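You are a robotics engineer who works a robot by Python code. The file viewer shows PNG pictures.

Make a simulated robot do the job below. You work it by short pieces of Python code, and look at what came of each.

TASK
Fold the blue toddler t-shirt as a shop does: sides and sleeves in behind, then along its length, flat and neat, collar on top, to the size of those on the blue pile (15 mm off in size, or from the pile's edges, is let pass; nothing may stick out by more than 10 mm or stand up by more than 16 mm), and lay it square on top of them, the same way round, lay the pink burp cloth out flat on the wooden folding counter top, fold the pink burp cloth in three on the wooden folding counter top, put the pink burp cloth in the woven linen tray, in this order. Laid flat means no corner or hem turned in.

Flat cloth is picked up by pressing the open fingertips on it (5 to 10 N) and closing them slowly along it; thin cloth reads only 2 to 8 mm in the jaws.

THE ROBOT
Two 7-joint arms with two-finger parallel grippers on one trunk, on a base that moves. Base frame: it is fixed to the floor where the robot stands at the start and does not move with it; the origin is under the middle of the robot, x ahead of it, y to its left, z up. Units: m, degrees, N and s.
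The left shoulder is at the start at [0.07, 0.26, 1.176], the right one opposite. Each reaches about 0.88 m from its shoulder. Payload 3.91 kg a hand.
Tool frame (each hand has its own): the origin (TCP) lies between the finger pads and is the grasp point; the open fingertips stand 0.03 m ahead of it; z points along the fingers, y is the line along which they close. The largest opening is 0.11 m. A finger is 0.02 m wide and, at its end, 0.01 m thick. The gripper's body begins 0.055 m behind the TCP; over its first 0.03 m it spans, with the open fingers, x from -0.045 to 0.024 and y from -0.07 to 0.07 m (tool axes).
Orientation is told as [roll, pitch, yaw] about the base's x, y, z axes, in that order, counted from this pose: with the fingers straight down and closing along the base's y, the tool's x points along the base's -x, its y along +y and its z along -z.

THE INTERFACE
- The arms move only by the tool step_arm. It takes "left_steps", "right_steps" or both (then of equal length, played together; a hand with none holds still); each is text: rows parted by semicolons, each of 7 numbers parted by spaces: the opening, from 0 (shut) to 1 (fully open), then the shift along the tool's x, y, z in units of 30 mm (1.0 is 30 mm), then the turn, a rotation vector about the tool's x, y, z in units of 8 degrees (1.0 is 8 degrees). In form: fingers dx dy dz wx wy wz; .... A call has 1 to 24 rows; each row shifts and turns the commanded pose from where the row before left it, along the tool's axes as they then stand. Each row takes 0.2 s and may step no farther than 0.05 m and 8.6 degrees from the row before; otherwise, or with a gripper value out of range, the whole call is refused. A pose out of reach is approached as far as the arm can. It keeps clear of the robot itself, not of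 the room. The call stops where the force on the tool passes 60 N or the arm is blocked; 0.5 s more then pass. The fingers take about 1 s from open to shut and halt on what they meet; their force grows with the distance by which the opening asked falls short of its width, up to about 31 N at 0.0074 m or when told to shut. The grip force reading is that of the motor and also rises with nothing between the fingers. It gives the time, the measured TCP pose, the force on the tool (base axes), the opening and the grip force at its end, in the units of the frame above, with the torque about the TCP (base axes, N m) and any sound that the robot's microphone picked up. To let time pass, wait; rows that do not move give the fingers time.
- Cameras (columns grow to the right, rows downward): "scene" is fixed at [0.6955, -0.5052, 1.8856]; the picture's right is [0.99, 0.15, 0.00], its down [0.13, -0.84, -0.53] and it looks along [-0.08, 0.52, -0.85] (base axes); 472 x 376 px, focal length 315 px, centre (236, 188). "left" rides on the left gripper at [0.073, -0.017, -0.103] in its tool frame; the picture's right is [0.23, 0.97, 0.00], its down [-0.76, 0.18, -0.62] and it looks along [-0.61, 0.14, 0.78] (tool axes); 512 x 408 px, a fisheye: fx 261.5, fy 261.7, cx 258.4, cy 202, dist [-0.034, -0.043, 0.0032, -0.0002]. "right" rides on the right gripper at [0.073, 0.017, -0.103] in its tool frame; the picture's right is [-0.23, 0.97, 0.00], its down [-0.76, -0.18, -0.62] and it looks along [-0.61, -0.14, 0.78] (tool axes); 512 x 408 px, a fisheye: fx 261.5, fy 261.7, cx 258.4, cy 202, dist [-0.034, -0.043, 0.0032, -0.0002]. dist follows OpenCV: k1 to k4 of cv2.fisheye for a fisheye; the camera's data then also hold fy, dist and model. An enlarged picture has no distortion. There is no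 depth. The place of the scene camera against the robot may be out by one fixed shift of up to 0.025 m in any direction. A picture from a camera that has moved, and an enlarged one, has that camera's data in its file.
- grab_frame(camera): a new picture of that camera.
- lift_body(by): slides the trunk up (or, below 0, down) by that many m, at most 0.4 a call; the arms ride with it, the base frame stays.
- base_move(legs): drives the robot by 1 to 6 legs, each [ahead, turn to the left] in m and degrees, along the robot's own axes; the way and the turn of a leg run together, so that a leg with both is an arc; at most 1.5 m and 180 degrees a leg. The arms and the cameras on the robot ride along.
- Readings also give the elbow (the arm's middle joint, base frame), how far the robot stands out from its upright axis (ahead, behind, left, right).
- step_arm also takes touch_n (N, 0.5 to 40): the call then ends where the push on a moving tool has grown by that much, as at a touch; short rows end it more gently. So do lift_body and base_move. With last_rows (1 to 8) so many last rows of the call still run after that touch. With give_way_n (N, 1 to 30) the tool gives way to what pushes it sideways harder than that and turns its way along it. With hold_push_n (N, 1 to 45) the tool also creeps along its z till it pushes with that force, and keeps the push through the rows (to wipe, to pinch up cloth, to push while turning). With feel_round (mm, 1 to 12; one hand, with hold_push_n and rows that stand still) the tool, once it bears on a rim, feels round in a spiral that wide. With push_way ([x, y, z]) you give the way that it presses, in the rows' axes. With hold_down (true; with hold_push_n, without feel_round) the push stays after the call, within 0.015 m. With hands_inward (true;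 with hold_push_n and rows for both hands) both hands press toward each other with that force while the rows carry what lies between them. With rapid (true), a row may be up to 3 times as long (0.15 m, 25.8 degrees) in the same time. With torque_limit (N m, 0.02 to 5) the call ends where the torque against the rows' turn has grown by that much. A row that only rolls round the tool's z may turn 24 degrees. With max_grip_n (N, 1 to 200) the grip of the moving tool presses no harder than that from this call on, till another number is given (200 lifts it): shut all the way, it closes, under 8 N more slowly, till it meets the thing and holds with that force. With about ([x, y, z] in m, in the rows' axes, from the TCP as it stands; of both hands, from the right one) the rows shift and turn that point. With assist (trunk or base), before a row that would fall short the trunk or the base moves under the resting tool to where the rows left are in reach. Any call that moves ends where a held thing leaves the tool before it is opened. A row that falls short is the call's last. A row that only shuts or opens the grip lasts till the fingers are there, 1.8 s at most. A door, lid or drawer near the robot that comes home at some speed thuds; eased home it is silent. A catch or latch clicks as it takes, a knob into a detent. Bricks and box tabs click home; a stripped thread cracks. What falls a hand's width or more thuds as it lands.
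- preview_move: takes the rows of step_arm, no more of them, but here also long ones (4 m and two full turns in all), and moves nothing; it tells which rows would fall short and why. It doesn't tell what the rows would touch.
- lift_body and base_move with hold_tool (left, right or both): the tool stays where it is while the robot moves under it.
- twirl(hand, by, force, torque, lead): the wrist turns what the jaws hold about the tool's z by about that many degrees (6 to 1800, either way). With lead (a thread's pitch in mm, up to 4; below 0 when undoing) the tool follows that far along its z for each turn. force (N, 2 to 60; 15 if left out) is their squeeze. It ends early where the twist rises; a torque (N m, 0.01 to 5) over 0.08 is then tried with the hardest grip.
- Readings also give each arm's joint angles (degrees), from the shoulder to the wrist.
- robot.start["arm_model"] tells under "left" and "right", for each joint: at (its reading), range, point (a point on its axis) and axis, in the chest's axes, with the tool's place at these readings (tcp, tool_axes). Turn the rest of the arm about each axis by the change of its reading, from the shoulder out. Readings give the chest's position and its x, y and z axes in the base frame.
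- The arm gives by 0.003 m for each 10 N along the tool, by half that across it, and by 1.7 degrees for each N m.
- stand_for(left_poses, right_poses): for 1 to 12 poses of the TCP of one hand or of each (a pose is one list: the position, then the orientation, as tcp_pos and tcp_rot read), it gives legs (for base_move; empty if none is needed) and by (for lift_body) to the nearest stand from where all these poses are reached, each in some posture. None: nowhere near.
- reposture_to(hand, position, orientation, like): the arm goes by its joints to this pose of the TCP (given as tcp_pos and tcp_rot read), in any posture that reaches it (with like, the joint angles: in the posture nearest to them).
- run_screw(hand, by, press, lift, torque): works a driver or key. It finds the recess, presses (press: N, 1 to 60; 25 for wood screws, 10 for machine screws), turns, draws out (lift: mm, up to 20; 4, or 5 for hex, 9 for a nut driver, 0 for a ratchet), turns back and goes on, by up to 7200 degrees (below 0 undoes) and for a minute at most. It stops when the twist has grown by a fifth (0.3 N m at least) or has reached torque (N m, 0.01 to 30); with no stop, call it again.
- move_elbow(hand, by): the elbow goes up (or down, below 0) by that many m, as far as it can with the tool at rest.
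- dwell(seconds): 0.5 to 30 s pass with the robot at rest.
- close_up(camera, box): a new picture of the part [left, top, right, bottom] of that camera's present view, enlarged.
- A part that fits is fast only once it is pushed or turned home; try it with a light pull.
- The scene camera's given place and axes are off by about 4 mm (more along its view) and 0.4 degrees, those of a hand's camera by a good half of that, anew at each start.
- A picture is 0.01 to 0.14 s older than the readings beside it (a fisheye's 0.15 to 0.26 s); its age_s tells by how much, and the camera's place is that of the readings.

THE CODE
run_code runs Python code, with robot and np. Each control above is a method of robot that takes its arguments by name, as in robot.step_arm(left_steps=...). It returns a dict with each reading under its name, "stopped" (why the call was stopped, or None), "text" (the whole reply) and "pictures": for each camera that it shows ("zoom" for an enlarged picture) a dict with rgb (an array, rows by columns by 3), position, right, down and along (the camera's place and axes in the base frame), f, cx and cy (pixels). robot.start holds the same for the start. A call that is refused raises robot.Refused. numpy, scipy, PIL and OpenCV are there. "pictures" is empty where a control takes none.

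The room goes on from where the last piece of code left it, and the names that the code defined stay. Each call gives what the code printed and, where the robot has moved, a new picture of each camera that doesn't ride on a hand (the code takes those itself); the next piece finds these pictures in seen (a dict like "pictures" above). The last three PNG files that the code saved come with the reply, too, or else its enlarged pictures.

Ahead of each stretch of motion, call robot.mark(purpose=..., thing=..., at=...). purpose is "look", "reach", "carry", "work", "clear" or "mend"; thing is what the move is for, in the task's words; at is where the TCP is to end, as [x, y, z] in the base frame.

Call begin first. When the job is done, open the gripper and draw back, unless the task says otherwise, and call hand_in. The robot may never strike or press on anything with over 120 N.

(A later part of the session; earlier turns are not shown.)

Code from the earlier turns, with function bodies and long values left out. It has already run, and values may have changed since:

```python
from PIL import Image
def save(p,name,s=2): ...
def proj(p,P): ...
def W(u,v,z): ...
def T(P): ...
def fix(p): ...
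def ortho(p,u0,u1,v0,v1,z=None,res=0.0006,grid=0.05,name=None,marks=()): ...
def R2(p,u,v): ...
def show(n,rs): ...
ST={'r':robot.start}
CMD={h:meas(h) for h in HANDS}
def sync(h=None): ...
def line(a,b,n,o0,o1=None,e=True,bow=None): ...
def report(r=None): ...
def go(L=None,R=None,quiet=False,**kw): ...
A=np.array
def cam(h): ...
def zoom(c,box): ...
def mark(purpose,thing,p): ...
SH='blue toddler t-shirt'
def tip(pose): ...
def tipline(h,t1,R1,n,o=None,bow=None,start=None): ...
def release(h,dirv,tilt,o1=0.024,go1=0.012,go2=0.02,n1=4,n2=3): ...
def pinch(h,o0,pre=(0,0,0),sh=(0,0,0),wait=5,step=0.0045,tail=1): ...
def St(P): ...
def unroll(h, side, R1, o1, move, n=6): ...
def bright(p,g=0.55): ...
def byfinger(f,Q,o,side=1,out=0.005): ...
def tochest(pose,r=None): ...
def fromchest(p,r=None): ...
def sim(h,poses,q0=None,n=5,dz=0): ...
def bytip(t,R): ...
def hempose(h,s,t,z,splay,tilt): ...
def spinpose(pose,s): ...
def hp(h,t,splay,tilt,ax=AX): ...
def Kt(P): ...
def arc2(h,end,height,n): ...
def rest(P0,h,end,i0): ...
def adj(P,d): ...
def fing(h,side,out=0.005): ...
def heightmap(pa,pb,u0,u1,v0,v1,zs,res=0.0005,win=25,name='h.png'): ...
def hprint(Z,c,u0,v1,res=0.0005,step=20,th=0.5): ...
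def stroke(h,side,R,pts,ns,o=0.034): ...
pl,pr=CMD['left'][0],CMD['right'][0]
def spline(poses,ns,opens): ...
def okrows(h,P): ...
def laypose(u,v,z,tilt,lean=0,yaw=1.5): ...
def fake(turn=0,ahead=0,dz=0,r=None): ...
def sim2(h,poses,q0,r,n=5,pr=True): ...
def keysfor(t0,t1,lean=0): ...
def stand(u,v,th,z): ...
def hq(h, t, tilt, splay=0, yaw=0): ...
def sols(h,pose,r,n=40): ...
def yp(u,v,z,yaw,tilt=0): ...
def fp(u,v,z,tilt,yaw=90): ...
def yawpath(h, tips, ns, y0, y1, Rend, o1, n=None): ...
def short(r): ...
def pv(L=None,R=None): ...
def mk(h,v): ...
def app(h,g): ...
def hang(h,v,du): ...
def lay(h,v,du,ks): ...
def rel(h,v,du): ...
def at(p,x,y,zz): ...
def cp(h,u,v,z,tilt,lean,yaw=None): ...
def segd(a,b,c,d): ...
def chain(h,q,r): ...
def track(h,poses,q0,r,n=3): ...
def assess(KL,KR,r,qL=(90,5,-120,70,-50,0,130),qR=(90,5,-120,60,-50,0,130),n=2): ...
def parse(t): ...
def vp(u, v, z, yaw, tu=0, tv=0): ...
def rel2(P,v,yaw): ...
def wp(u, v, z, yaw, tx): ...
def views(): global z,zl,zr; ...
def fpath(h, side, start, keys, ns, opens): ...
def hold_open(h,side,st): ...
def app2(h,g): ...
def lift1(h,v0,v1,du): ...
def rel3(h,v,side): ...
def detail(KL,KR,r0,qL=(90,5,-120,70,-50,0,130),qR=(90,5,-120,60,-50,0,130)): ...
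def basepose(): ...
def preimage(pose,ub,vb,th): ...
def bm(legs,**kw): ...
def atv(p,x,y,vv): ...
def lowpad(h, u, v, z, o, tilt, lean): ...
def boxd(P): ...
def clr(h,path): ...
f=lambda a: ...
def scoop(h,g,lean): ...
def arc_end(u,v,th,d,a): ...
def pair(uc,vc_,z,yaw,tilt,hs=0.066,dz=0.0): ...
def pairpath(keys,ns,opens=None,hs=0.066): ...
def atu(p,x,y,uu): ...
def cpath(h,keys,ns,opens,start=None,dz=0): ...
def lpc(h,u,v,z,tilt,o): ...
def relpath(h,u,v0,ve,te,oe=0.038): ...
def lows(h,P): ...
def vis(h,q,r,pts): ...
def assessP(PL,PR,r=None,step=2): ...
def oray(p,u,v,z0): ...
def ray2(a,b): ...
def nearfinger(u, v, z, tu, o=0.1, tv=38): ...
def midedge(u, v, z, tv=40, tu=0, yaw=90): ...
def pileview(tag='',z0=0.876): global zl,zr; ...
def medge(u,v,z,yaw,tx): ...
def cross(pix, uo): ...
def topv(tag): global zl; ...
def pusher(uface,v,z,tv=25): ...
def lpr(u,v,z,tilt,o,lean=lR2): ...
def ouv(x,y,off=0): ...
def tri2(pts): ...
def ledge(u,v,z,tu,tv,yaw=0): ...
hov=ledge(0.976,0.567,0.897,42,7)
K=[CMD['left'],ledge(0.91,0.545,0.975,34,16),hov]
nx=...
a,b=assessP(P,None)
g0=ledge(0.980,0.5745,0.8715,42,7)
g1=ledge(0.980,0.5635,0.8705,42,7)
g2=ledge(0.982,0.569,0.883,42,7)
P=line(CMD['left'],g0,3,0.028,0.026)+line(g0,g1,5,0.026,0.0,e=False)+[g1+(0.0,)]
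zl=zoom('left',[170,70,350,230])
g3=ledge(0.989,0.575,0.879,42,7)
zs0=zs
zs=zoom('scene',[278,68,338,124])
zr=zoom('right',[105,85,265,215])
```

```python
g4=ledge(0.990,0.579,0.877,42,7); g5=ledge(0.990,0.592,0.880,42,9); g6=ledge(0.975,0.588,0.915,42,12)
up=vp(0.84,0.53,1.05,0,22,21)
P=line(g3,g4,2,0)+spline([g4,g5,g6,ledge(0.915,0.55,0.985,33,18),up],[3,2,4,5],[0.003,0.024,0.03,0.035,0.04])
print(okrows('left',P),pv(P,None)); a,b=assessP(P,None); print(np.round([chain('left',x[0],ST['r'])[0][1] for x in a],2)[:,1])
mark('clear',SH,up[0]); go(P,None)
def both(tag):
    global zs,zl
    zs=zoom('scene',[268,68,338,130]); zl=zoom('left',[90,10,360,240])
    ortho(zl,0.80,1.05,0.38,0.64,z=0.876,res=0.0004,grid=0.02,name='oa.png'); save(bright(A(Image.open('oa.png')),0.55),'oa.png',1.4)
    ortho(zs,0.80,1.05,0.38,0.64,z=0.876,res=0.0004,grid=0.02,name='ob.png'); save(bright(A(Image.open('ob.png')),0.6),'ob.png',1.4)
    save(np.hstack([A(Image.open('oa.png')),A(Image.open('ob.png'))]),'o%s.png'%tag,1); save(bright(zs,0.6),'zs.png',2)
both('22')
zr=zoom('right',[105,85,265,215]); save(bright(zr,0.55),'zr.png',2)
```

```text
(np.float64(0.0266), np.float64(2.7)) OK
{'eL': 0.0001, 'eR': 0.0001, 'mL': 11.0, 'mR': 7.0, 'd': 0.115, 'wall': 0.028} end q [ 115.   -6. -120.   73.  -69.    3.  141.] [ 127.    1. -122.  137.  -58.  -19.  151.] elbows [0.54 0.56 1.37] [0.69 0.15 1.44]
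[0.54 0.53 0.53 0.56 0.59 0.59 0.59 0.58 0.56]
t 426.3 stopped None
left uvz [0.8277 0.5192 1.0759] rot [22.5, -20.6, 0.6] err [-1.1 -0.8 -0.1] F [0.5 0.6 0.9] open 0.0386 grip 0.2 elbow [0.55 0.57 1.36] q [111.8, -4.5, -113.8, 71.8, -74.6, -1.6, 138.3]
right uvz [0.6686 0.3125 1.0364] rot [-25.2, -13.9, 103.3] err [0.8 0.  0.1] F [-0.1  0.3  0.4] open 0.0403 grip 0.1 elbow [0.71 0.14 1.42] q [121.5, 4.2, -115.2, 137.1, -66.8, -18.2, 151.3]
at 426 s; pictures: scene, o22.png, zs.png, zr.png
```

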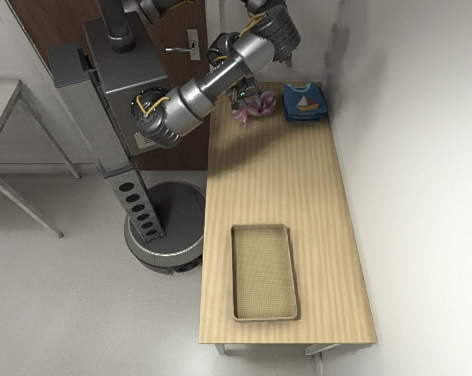

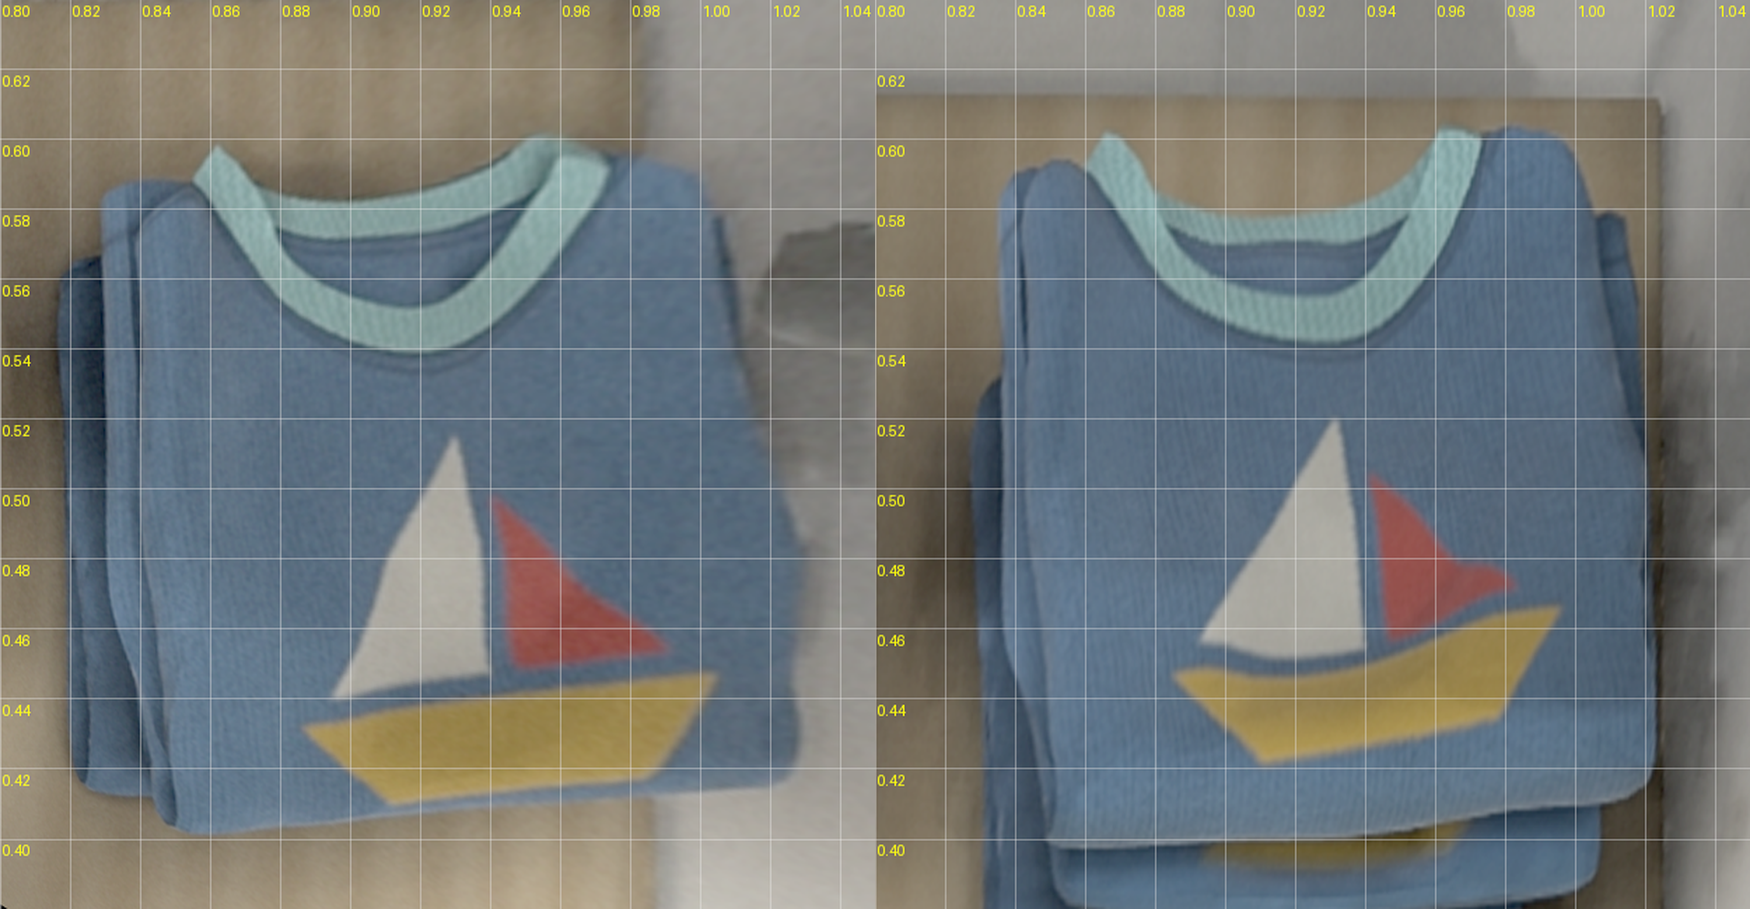

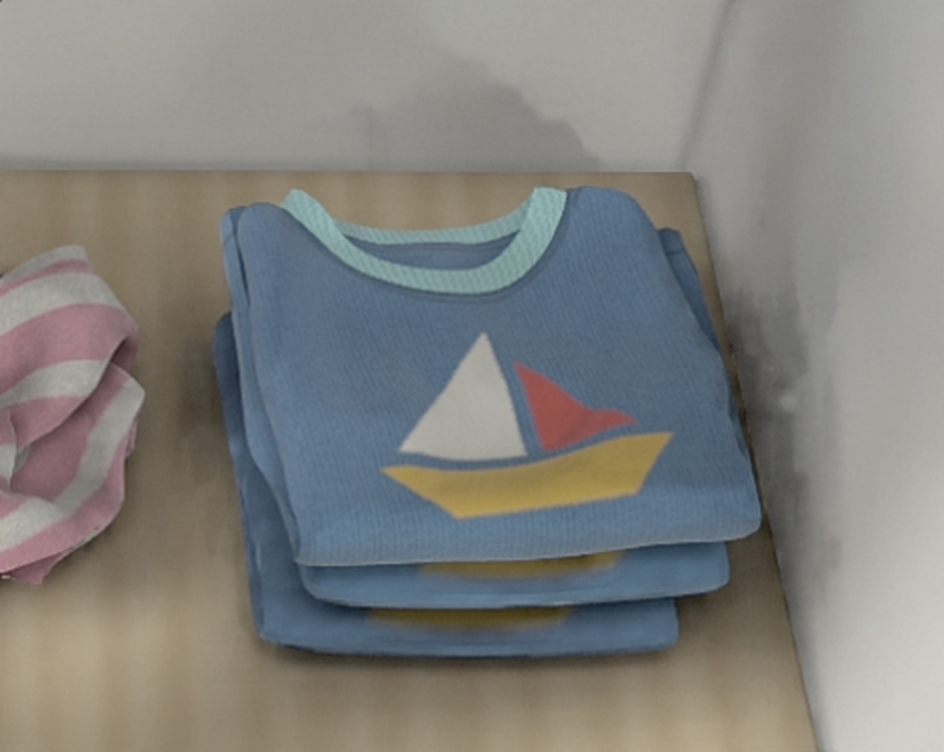

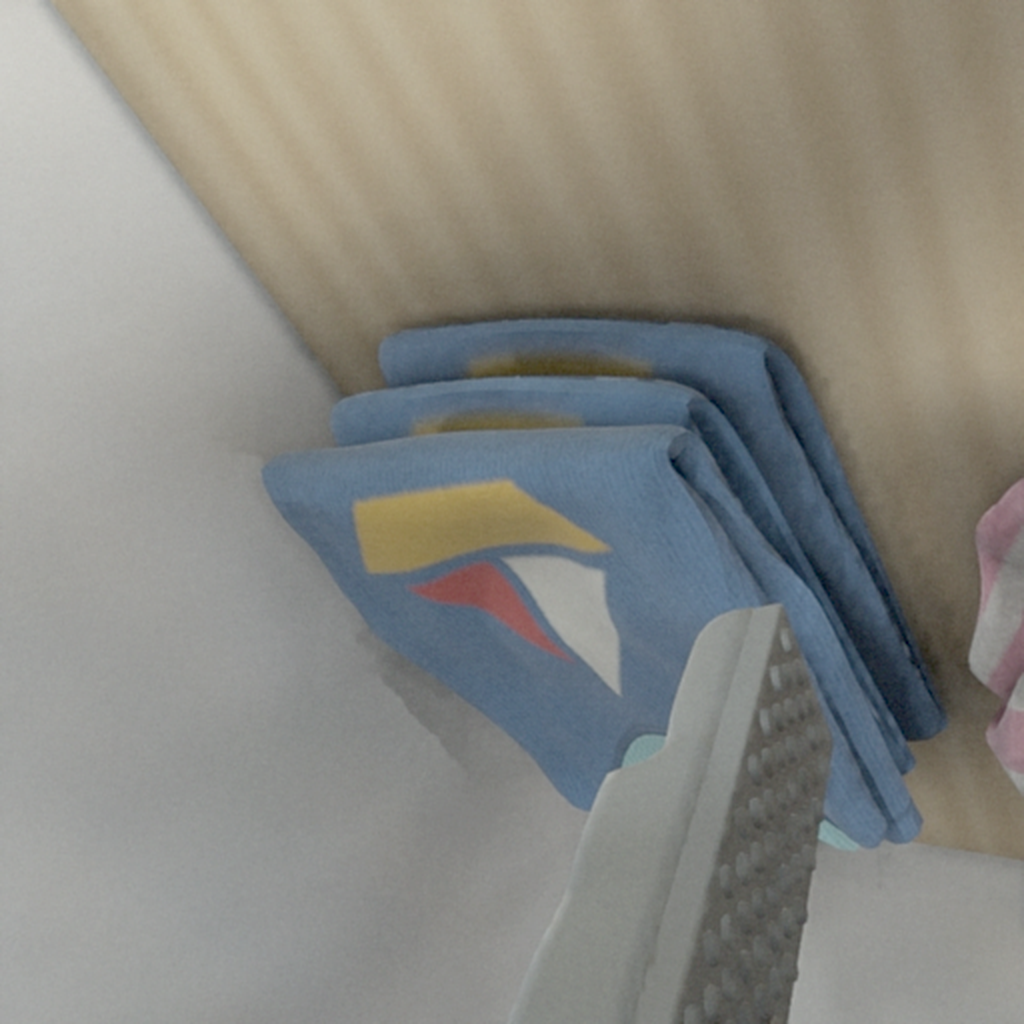

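```python
tri2(dict(boatTL=((302,727),(1173,672)),boatTR=((718,673),(1561,606)),boatBL=((387,804),(1260,764)),boatBR=((648,778),(1500,718)),sailBL=((331,700),(1199,641)),sailBR=((490,673),(1366,650)),sailtop=((455,435),(1336,417)),redtop=((492,497),(1371,472)),redBL=((512,668),(1388,641)),redBR=((670,652),(1517,585)),collar=((420,352),(1320,342)),tipL=((217,146),(1107,133)),hump=((806,555),(1647,490)),shR=((700,178),(1578,160)),shL=((140,228),(1026,190)),hemL=((103,192),(1003,185)),hemR=((722,217),(1622,215))))
B_l=cam('left'); B_r=cam('right'); B_s=zoom('scene',[225,80,285,130])
save(bright(B_s,0.7),'bs.png',2)
B_l2=zoom('left',[140,0,420,110]); save(bright(B_l2,0.6),'bl.png',2)
B_r2=zoom('right',[235,60,405,215]); save(bright(B_r2,0.6),'br.png',2)
```

```text
boatTL [0.8806 0.4346 0.8876] [0.0016 0.0016]
boatTR [0.9896 0.4497 0.891 ] [0.0009 0.0009]
boatBL [0.9064 0.4125 0.8838] [0.0014 0.0014]
boatBR [0.9732 0.4209 0.8886] [0.0009 0.0009]
sailBL [0.8877 0.4422 0.8887] [0.0015 0.0015]
sailBR [0.9378 0.4485 0.8803] [0.0012 0.0012]
sailtop [0.9295 0.516  0.8789] [0.0015 0.0015]
redtop [0.9388 0.4983 0.8805] [0.0017 0.0017]
redBL [0.9436 0.4501 0.881 ] [0.0014 0.0014]
redBR [0.977  0.4555 0.891 ] [0.0011 0.0011]
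collar [0.9252 0.5415 0.8739] [0.003 0.003]
tipL [0.8642 0.5995 0.8762] [0.0022 0.0022]
hump [1.0134 0.4817 0.8912] [0.0012 0.0012]
shR [0.9987 0.589  0.8788] [0.0014 0.0014]
shL [0.8385 0.5725 0.8852] [0.0027 0.0027]
hemL [0.834  0.5877 0.8734] [0.0033 0.0033]
hemR [1.0136 0.5811 0.8717] [0.0019 0.0019]
at 426 s; pictures: bs.png, bl.png, br.png
```

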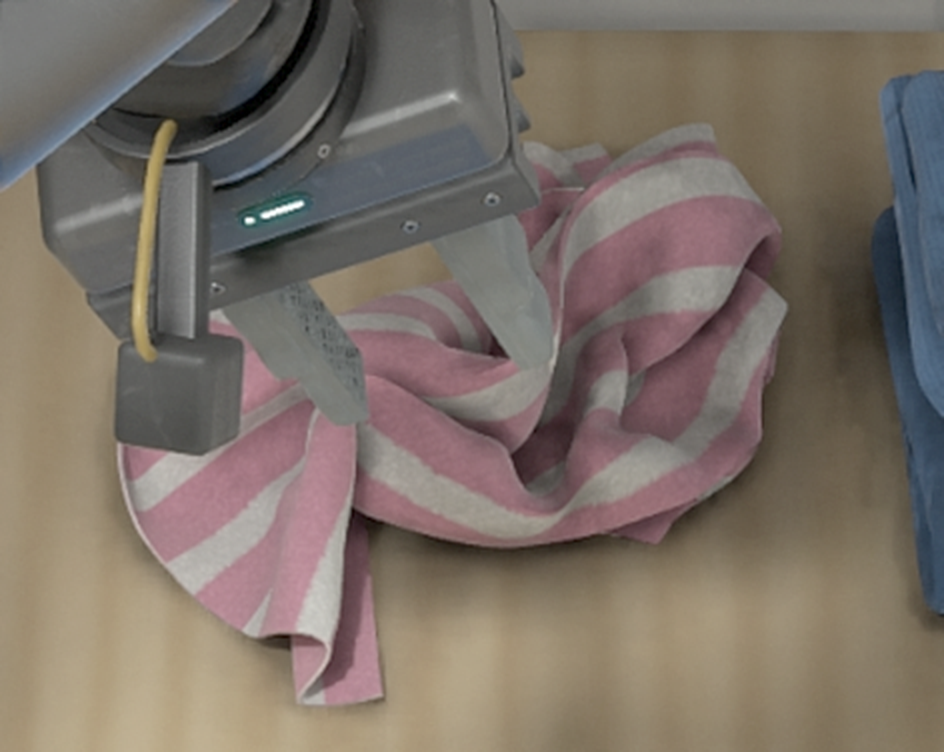

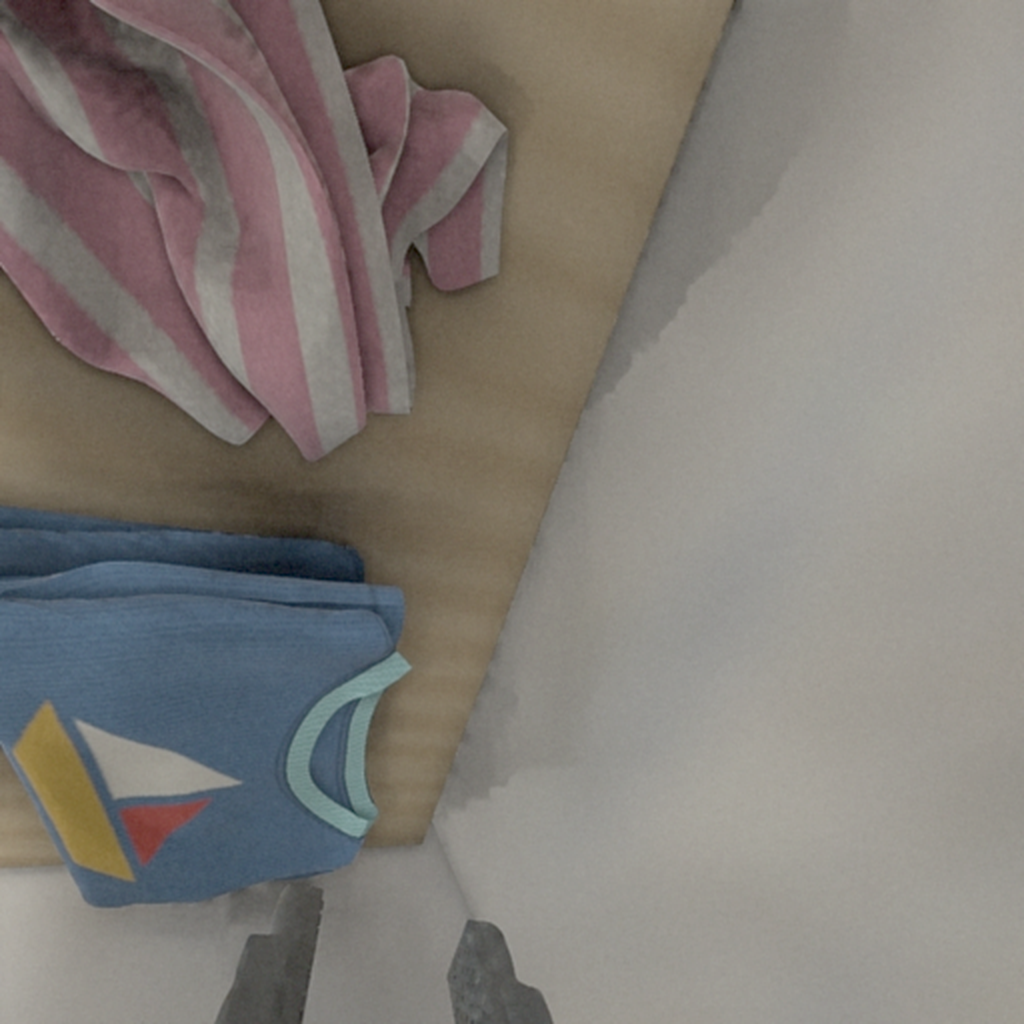

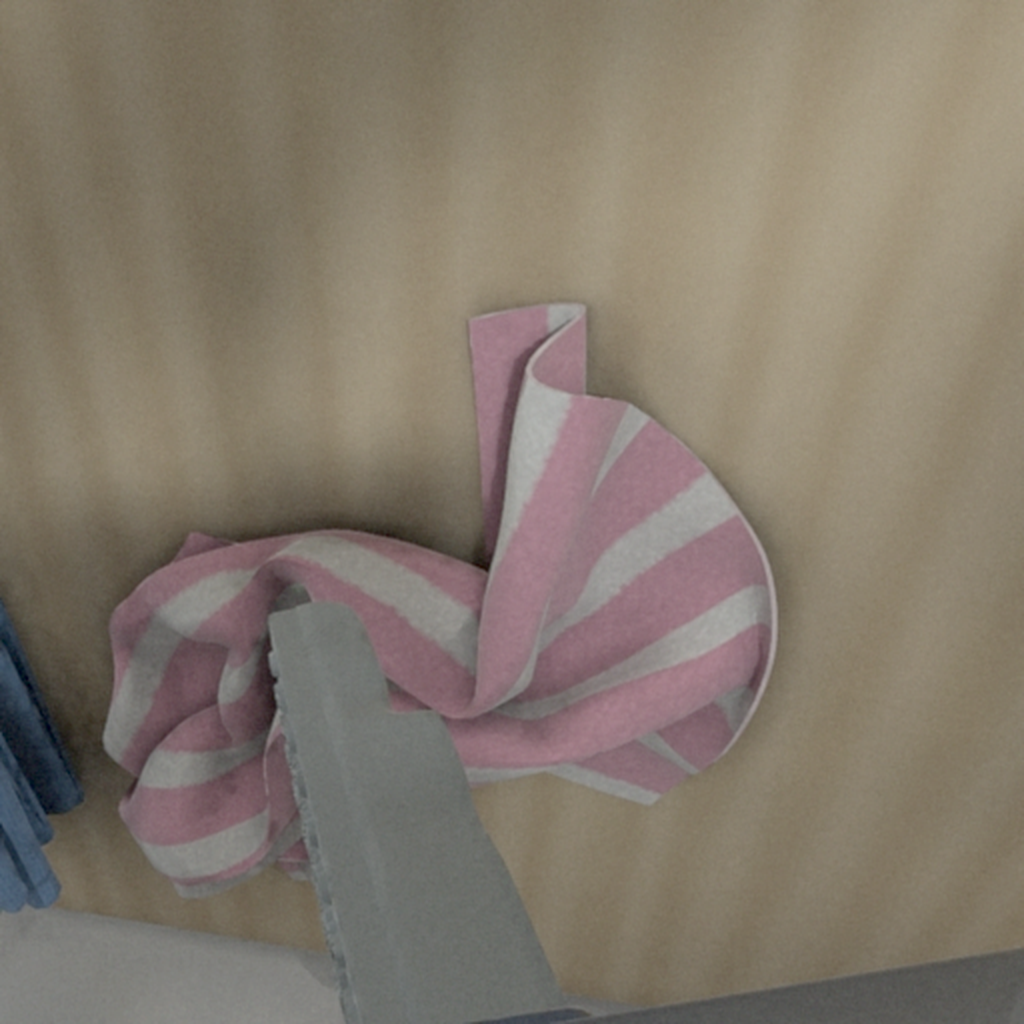

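```python
BC='pink burp cloth'
show('A',[R2(B_s,383,697),R2(B_r2,470,320)]); show('Afold',[R2(B_s,303,703),R2(B_r2,585,305)]); show('pleat',[R2(B_s,330,655),R2(B_r2,530,365)])
for nm,(x,y) in dict(A=(470,320),Along=(487,560),B=(655,803),Bshort=(700,772),Bshort2=(735,740),Blong=(555,768),Blong2=(470,782)).items(): print(nm,[f(at(B_r2,x,y,zz)) for zz in (0.823,0.83)])
ortho(B_r2,0.57,0.83,0.34,0.64,z=0.824,res=0.0003,grid=0.02,name='o1.png'); save(bright(A(Image.open('o1.png')),0.6),'o1.png',1)
cands=[k for k,v in globals().items() if isinstance(v,dict) and 'rgb' in v]
for k in cands:
    p=globals()[k]; px=proj(fix(p),W(0.63,0.54,0.825)); h_,w_=p['rgb'].shape[:2]
    if 0<px[0]<w_ and 0<px[1]<h_: print(k,np.round(T(A(p['position'])),2),p['f'],np.round(px))
```

```text
A [0.6754 0.3762 0.8238] [0.0007 0.0007]
Afold [0.6506 0.3747 0.8226] [0.0013 0.0013]
pleat [0.659  0.3786 0.8393] [0.0007 0.0007]
A [[0.675, 0.376, 0.823], [0.674, 0.372, 0.83]]
Along [[0.672, 0.446, 0.823], [0.67, 0.441, 0.83]]
B [[0.619, 0.543, 0.823], [0.619, 0.535, 0.83]]
Bshort [[0.607, 0.526, 0.823], [0.607, 0.518, 0.83]]
Bshort2 [[0.6, 0.51, 0.823], [0.6, 0.503, 0.83]]
Blong [[0.65, 0.53, 0.823], [0.649, 0.523, 0.83]]
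Blong2 [[0.678, 0.542, 0.823], [0.676, 0.534, 0.83]]
L0 [0.38 0.43 1.26] 261.5 [304. 165.]
R0 [0.25 0.   1.27] 261.5 [490. 147.]
S0 [ 0.61 -0.6   1.89] 314.7 [239. 101.]
ZL2 [0.38 0.43 1.26] 556.7 [235. 253.]
Z1 [ 0.61 -0.6   1.89] 986.1 [123.  97.]
ZL3 [0.38 0.43 1.26] 197.3 [458. 395.]
ZR3 [0.25 0.   1.27] 194.0 [377. 349.]
ZR4 [0.25 0.   1.27] 471.0 [307.  46.]
s [ 0.61 -0.6   1.89] 314.7 [239. 101.]
ZD [0.38 0.43 1.26] 249.9 [ 20. 500.]
Rc [ 0.51 -0.    0.95] 261.5 [340. 338.]
rr [0.63 0.21 1.1 ] 261.5 [362. 170.]
r_ [0.99 0.32 1.21] 261.5 [247. 339.]
B_r [0.62 0.22 1.1 ] 261.5 [361. 178.]
B_s [ 0.61 -0.6   1.89] 2366.5 [114. 157.]
B_r2 [0.62 0.22 1.1 ] 594.6 [309. 399.]
at 426 s; pictures: o1.png
```

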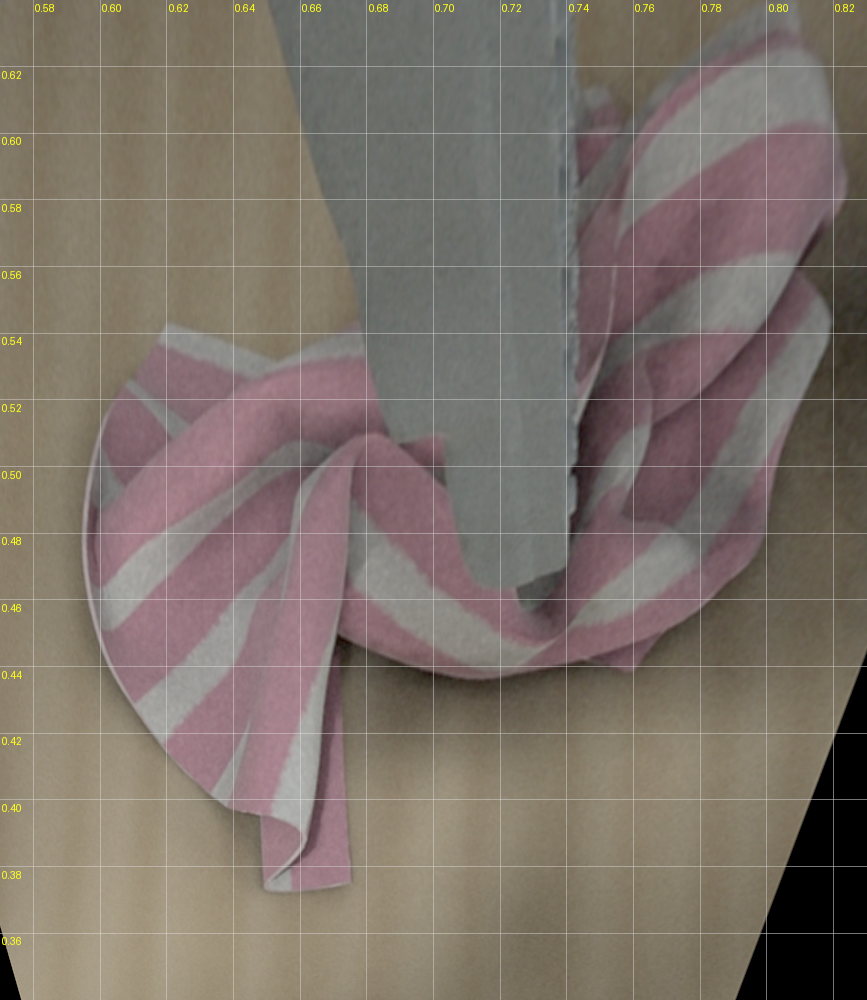

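```python
report()
```

```text
t 426.3 stopped None
left uvz [0.8277 0.5192 1.0759] rot [22.5, -20.6, 0.6] err [-1.1 -0.8 -0.1] F [0.5 0.6 0.9] open 0.0386 grip 0.2 elbow [0.55 0.57 1.36] q [111.8, -4.5, -113.8, 71.8, -74.6, -1.6, 138.3]
right uvz [0.6686 0.3125 1.0364] rot [-25.2, -13.9, 103.3] err [0.8 0.  0.1] F [-0.1  0.3  0.4] open 0.0403 grip 0.1 elbow [0.71 0.14 1.42] q [121.5, 4.2, -115.2, 137.1, -66.8, -18.2, 151.3]
at 426 s; pictures: none, as the robot has not moved
```

```python
ps=cam('scene'); save(ps,'sc',2)
pl=cam('left'); pr=cam('right')
save(pl,'l',2); save(pr,'r',2)
```

```text
Traceback (most recent call last):
  File "code227", line 2, in <module>
    ps=cam('scene'); save(ps,'sc',2)
                     ~~~~^^^^^^^^^^^
  File "code2", line 11, in save
    im=im.resize((int(im.width*s),int(im.height*s)),Image.LANCZOS); im.save(name)
                                                                    ~~~~~~~^^^^^^
ValueError: unknown file extension:
at 426 s; pictures: none, as the robot has not moved
```

```python
ps=cam('scene'); save(ps,'sc.png',2)
pl=cam('left'); pr=cam('right')
save(pl,'l.png',2); save(pr,'r.png',2)
```

```text
at 426 s; pictures: sc.png, l.png, r.png
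```

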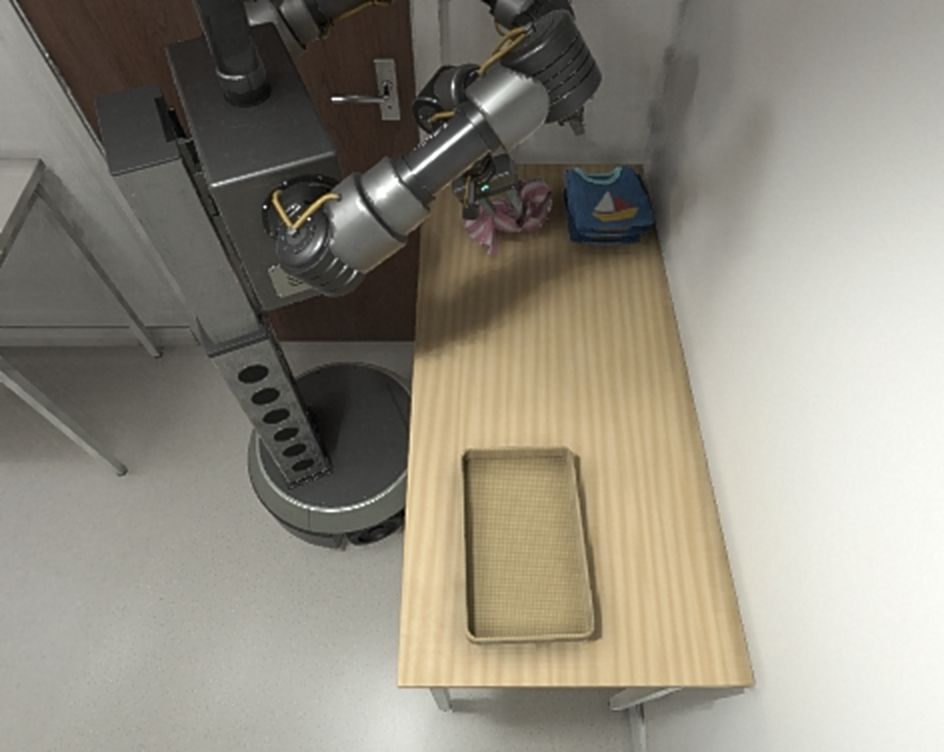

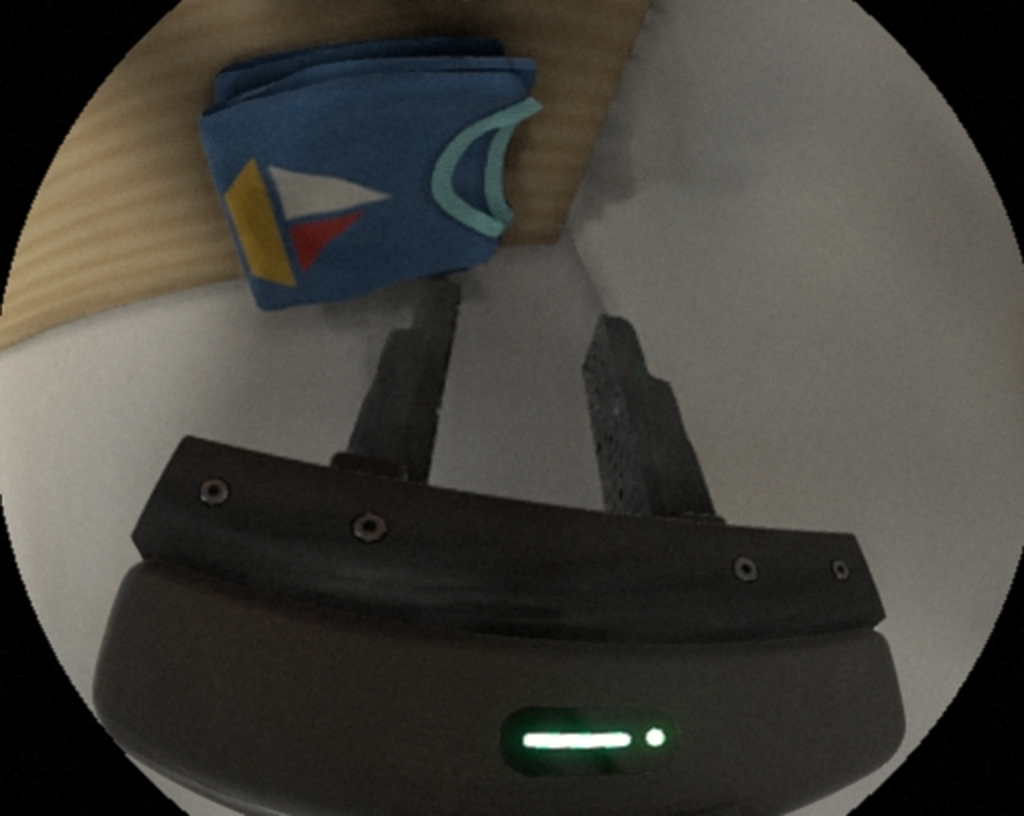

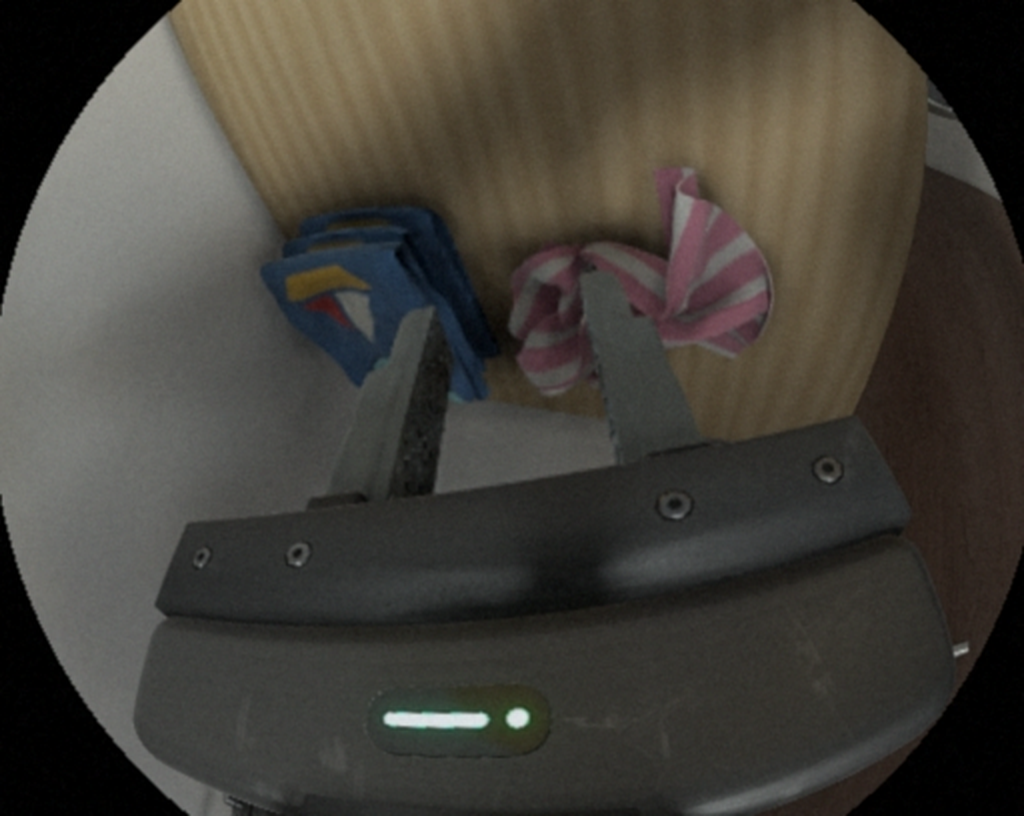

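```python
z1=zoom('right',[290,70,410,200]); save(bright(z1),'z1.png',2)
ortho(z1,0.57,0.75,0.35,0.58,z=0.824,res=0.0003,grid=0.01*2,name='o1.png')
zs=zoom('scene',[225,80,285,130]); save(zs,'zs.png',2)
```

```text
at 426 s; pictures: z1.png, o1.png, zs.png
```

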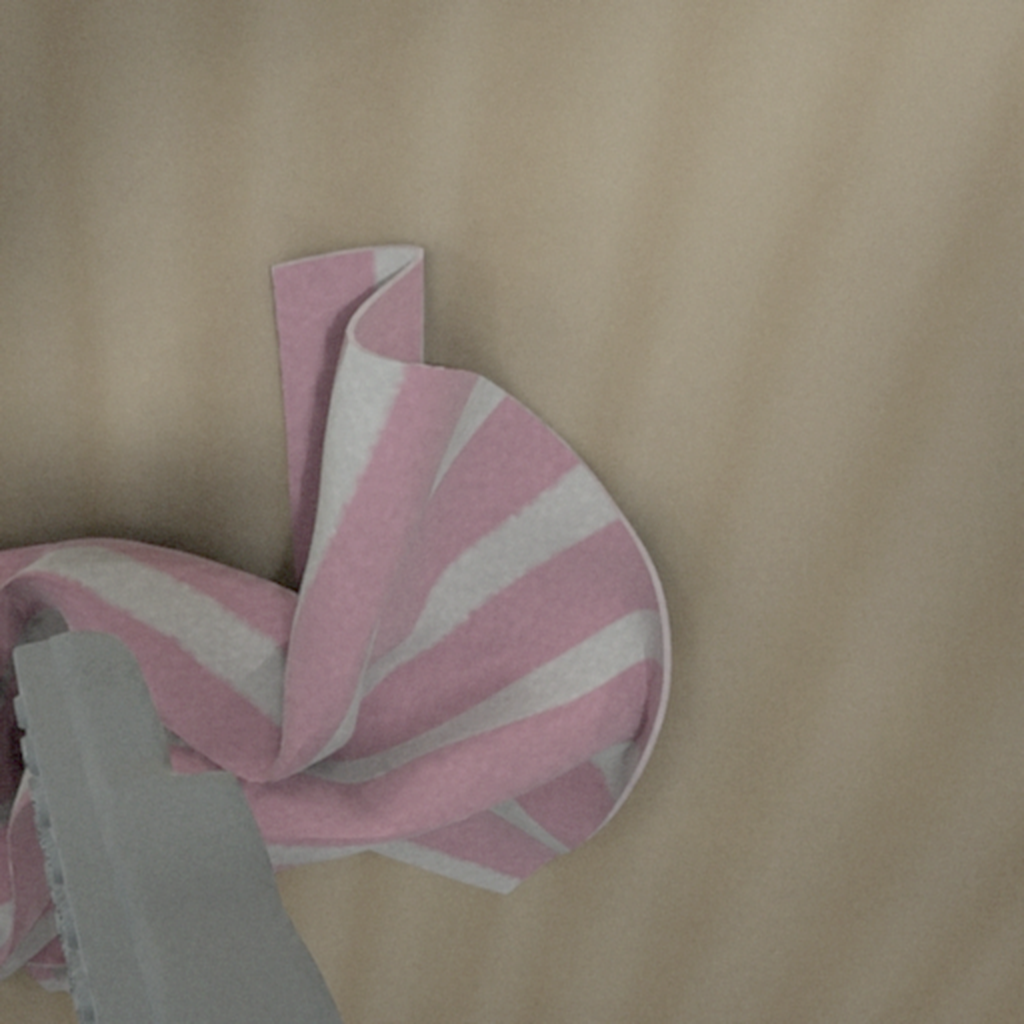

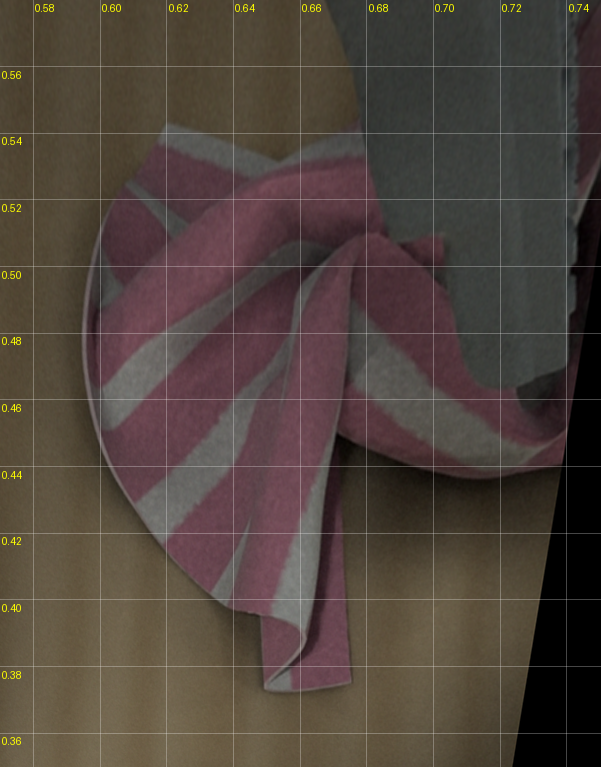

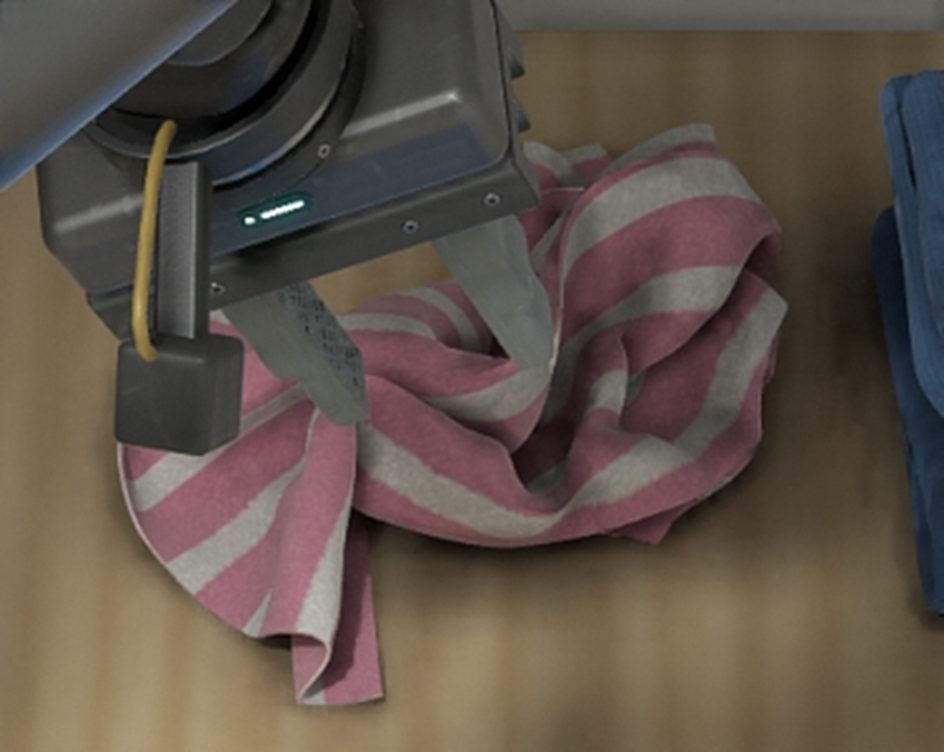

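```python
r=ST['r']
print({k:v for k,v in r.items() if k not in('text','pictures')})
def Bpose(u,v,z,yaw,tx): return medge(u,v,z,yaw,tx)
RA=vp(0.673,0.396,0.824,180)
for yaw in(-100,-115):
  for tx in(0,15,25,35):
    LB=medge(0.63,0.527,0.824,yaw,tx); LBu=(LB[0]+A([0,0,0.08]),LB[1])
    for tvR,zr,vr in((0,0.824,0.396),(25,0.85,0.38),(40,0.85,0.375)):
        R2_=RA if tvR==0 else vp(0.673,vr,zr,100,0,tvR)
        KL=[CMD['left'],CMD['left'],LBu,LB]; KR=[CMD['right'],RA,R2_,R2_]
        s_,a,b=assess(KL,KR,r,r['left_joint angles'],r['right_joint angles'],n=3)
        cl=chain('left',a[-1][0],r); cr=chain('right',b[-1][0],r)
        d=min(segd(x[0],x[1],y[0],y[1])-x[2]-y[2] for x in cl for y in cr)
        print(yaw,tx,tvR,{k:float(v) for k,v in s_.items()},'dend',round(d,3),'elbL',np.round(cl[0][1],2),np.round(a[-1][0]),np.round(b[-1][0]))
```

```text
{'stopped': None, 'time': 426.3, 'left_tcp_pos': [0.7412, 0.6366, 1.0759], 'left_tcp_rot': [22.5, -20.6, 0.6], 'left_force': [0.4, 0.7, 0.9], 'left_moment': [-0.11, 0.06, 0.04], 'left_opening': 0.0386, 'left_gripper_force': 0.2, 'left_joint angles': [111.8, -4.5, -113.8, 71.8, -74.6, -1.6, 138.3], 'left_elbow': [0.455, 0.645, 1.355], 'right_tcp_pos': [0.6146, 0.4085, 1.0364], 'right_tcp_rot': [-25.2, -13.9, 103.3], 'right_force': [-0.1, 0.3, 0.4], 'right_moment': [-0.07, 0.01, -0.04], 'right_opening': 0.0403, 'right_gripper_force': 0.1, 'right_joint angles': [121.5, 4.2, -115.2, 137.1, -66.8, -18.2, 151.3], 'right_elbow': [0.681, 0.241, 1.415], "left joints allow a turn about the tool's z of": [330.0, -40.0], 'trunk travel left (down, up)': [-0.738, 0.202], 'robot x, y, heading': [0.2042, 0.2467, 32.2], 'stands out': [0.69, 0.28, 0.32, 0.34], 'chest position': [0.2039, 0.2496, 1.2278], 'chest axes': [[0.8484, 0.5293, -0.0001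], [-0.5293, 0.8484, 0.0003], [0.0003, -0.0002, 1.0]]}
-100 0 0 {'eL': 0.0, 'eR': 0.0001, 'mL': 16.0, 'mR': 7.0, 'd': -0.008, 'wall': -0.067} dend -0.008 elbL [0.52 0.69 1.24] [  95.   14. -122.  102.  -59.   -2.   53.] [  93.   -3. -118.   91.  -62.    2.   27.]
-100 0 25 {'eL': 0.0, 'eR': 0.0001, 'mL': 16.0, 'mR': 7.0, 'd': 0.025, 'wall': -0.067} dend 0.089 elbL [0.52 0.69 1.24] [  95.   14. -122.  102.  -59.   -2.   53.] [  84.   20. -106.  113.  -51.  -22.   98.]
-100 0 40 {'eL': 0.0, 'eR': 0.0001, 'mL': 16.0, 'mR': 7.0, 'd': 0.036, 'wall': -0.067} dend 0.104 elbL [0.52 0.69 1.24] [  95.   14. -122.  102.  -59.   -2.   53.] [ 72.  33. -99. 118. -36. -28.  78.]
-100 15 0 {'eL': 0.0, 'eR': 0.0001, 'mL': 16.0, 'mR': 7.0, 'd': -0.029, 'wall': -0.006} dend -0.029 elbL [0.55 0.63 1.26] [  97.    3. -128.  103.  -66.   -7.   64.] [  93.   -3. -118.   91.  -62.    2.   27.]
-100 15 25 {'eL': 0.0, 'eR': 0.0001, 'mL': 16.0, 'mR': 7.0, 'd': 0.022, 'wall': -0.006} dend 0.073 elbL [0.55 0.63 1.26] [  97.    3. -128.  103.  -66.   -7.   64.] [  84.   20. -106.  113.  -51.  -22.   98.]
-100 15 40 {'eL': 0.0, 'eR': 0.0001, 'mL': 16.0, 'mR': 7.0, 'd': 0.035, 'wall': -0.006} dend 0.088 elbL [0.55 0.63 1.26] [  97.    3. -128.  103.  -66.   -7.   64.] [ 72.  33. -99. 118. -36. -28.  78.]
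-100 25 0 {'eL': 0.0, 'eR': 0.0001, 'mL': 13.0, 'mR': 7.0, 'd': -0.054, 'wall': 0.041} dend -0.052 elbL [0.57 0.58 1.26] [  98.   -6. -132.  102.  -71.   -8.   73.] [  93.   -3. -118.   91.  -62.    2.   27.]
-100 25 25 {'eL': 0.0, 'eR': 0.0001, 'mL': 13.0, 'mR': 7.0, 'd': 0.019, 'wall': 0.041} dend 0.041 elbL [0.57 0.58 1.26] [  98.   -6. -132.  102.  -71.   -8.   73.] [  84.   20. -106.  113.  -51.  -22.   98.]
-100 25 40 {'eL': 0.0, 'eR': 0.0001, 'mL': 13.0, 'mR': 7.0, 'd': 0.032, 'wall': 0.041} dend 0.071 elbL [0.57 0.58 1.26] [  98.   -6. -132.  102.  -71.   -8.   73.] [ 72.  33. -99. 118. -36. -28.  78.]
-100 35 0 {'eL': 0.0001, 'eR': 0.0001, 'mL': 8.0, 'mR': 7.0, 'd': -0.063, 'wall': 0.063} dend -0.047 elbL [0.58 0.52 1.25] [  97.  -15. -137.  100.  -76.   -7.   80.] [  93.   -3. -118.   91.  -62.    2.   27.]
-100 35 25 {'eL': 0.0001, 'eR': 0.0001, 'mL': 8.0, 'mR': 7.0, 'd': 0.001, 'wall': 0.063} dend 0.001 elbL [0.58 0.52 1.25] [  97.  -15. -137.  100.  -76.   -7.   80.] [  84.   20. -106.  113.  -51.  -22.   98.]
-100 35 40 {'eL': 0.0001, 'eR': 0.0001, 'mL': 8.0, 'mR': 7.0, 'd': 0.028, 'wall': 0.063} dend 0.042 elbL [0.58 0.52 1.25] [  97.  -15. -137.  100.  -76.   -7.   80.] [ 72.  33. -99. 118. -36. -28.  78.]
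-115 0 0 {'eL': 0.0, 'eR': 0.0001, 'mL': 16.0, 'mR': 7.0, 'd': -0.021, 'wall': -0.067} dend -0.021 elbL [0.52 0.69 1.24] [  95.   14. -122.  102.  -59.   -2.   38.] [  93.   -3. -118.   91.  -62.    2.   27.]
-115 0 25 {'eL': 0.0, 'eR': 0.0001, 'mL': 16.0, 'mR': 7.0, 'd': 0.025, 'wall': -0.067} dend 0.078 elbL [0.52 0.69 1.24] [  95.   14. -122.  102.  -59.   -2.   38.] [  84.   20. -106.  113.  -51.  -22.   98.]
-115 0 40 {'eL': 0.0, 'eR': 0.0001, 'mL': 16.0, 'mR': 7.0, 'd': 0.036, 'wall': -0.067} dend 0.093 elbL [0.52 0.69 1.24] [  95.   14. -122.  102.  -59.   -2.   38.] [ 72.  33. -99. 118. -36. -28.  78.]
-115 15 0 {'eL': 0.0, 'eR': 0.0001, 'mL': 16.0, 'mR': 7.0, 'd': -0.035, 'wall': -0.018} dend -0.035 elbL [0.54 0.64 1.25] [  97.    5. -127.  106.  -65.  -12.   51.] [  93.   -3. -118.   91.  -62.    2.   27.]
-115 15 25 {'eL': 0.0, 'eR': 0.0001, 'mL': 16.0, 'mR': 7.0, 'd': 0.022, 'wall': -0.018} dend 0.065 elbL [0.54 0.64 1.25] [  97.    5. -127.  106.  -65.  -12.   51.] [  84.   20. -106.  113.  -51.  -22.   98.]
-115 15 40 {'eL': 0.0, 'eR': 0.0001, 'mL': 16.0, 'mR': 7.0, 'd': 0.036, 'wall': -0.018} dend 0.079 elbL [0.54 0.64 1.25] [  97.    5. -127.  106.  -65.  -12.   51.] [ 72.  33. -99. 118. -36. -28.  78.]
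-115 25 0 {'eL': 0.0, 'eR': 0.0001, 'mL': 14.0, 'mR': 7.0, 'd': -0.048, 'wall': 0.032} dend -0.048 elbL [0.56 0.59 1.26] [  98.   -3. -131.  107.  -70.  -17.   62.] [  93.   -3. -118.   91.  -62.    2.   27.]
-115 25 25 {'eL': 0.0, 'eR': 0.0001, 'mL': 14.0, 'mR': 7.0, 'd': 0.018, 'wall': 0.032} dend 0.052 elbL [0.56 0.59 1.26] [  98.   -3. -131.  107.  -70.  -17.   62.] [  84.   20. -106.  113.  -51.  -22.   98.]
-115 25 40 {'eL': 0.0, 'eR': 0.0001, 'mL': 14.0, 'mR': 7.0, 'd': 0.031, 'wall': 0.032} dend 0.064 elbL [0.56 0.59 1.26] [  98.   -3. -131.  107.  -70.  -17.   62.] [ 72.  33. -99. 118. -36. -28.  78.]
-115 35 0 {'eL': 0.0001, 'eR': 0.0001, 'mL': 9.0, 'mR': 7.0, 'd': -0.057, 'wall': 0.059} dend -0.049 elbL [0.58 0.53 1.25] [  97.  -13. -137.  107.  -75.  -19.   73.] [  93.   -3. -118.   91.  -62.    2.   27.]
-115 35 25 {'eL': 0.0001, 'eR': 0.0001, 'mL': 9.0, 'mR': 7.0, 'd': 0.014, 'wall': 0.059} dend 0.024 elbL [0.58 0.53 1.25] [  97.  -13. -137.  107.  -75.  -19.   73.] [  84.   20. -106.  113.  -51.  -22.   98.]
-115 35 40 {'eL': 0.0001, 'eR': 0.0001, 'mL': 9.0, 'mR': 7.0, 'd': 0.027, 'wall': 0.059} dend 0.049 elbL [0.58 0.53 1.25] [  97.  -13. -137.  107.  -75.  -19.   73.] [ 72.  33. -99. 118. -36. -28.  78.]
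at 426 s; pictures: none, as the robot has not moved
```

```python
sync()
pA0=vp(0.677,0.396,0.872,180)
PR=line(CMD['right'],pA0,13,0.04,0.034)
print(okrows('right',PR)); assessP(None,PR); print(pv(None,PR))
```

```text
(np.float64(0.0161), np.float64(9.36))
{'eL': 0.0, 'eR': 0.0001, 'mL': 16.0, 'mR': 7.0, 'd': 0.026, 'wall': 0.068} end q [ 116.   -6. -122.   74.  -68.    4.  142.] [ 102.   -2. -120.   98.  -58.    7.   35.] elbows [0.54 0.56 1.38] [0.73 0.19 1.29]
OK
at 426 s; pictures: scene
```

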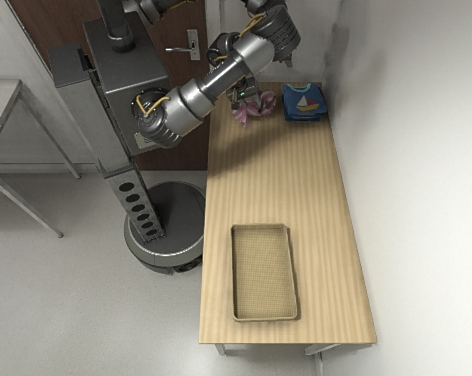

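```python
PR=line(CMD['right'],pA0,15,0.04,0.034); print(okrows('right',PR))
mark('reach',BC,vp(0.674,0.396,0.824,180)[0])
go(None,PR)
pr=cam('right'); save(bright(pr),'r.png',2)
ortho(bright(pr) if isinstance(bright(pr),dict) else pr,0.60,0.74,0.33,0.48,z=0.823,res=0.0002,grid=0.01,name='o1.png')
```

```text
(np.float64(0.014), np.float64(8.11))
t 429.8 stopped None
left uvz [0.8279 0.5196 1.0756] rot [22.5, -20.5, 0.6] err [ 0.2  0.4 -0.3] F [0.6 0.6 1.1] open 0.0386 grip 0.0 elbow [0.55 0.57 1.36] q [111.7, -4.5, -113.8, 71.6, -74.6, -1.5, 138.2]
right uvz [0.6766 0.3963 0.9019] rot [0.0, -0.1, -171.4] err [-0.4  0.3 -0.1] F [-0.   0.6  0.8] open 0.0343 grip 0.1 elbow [0.72 0.2  1.3 ] q [103.0, -4.1, -123.3, 96.1, -54.7, 9.6, 32.7]
at 430 s; pictures: scene, r.png, o1.png
```

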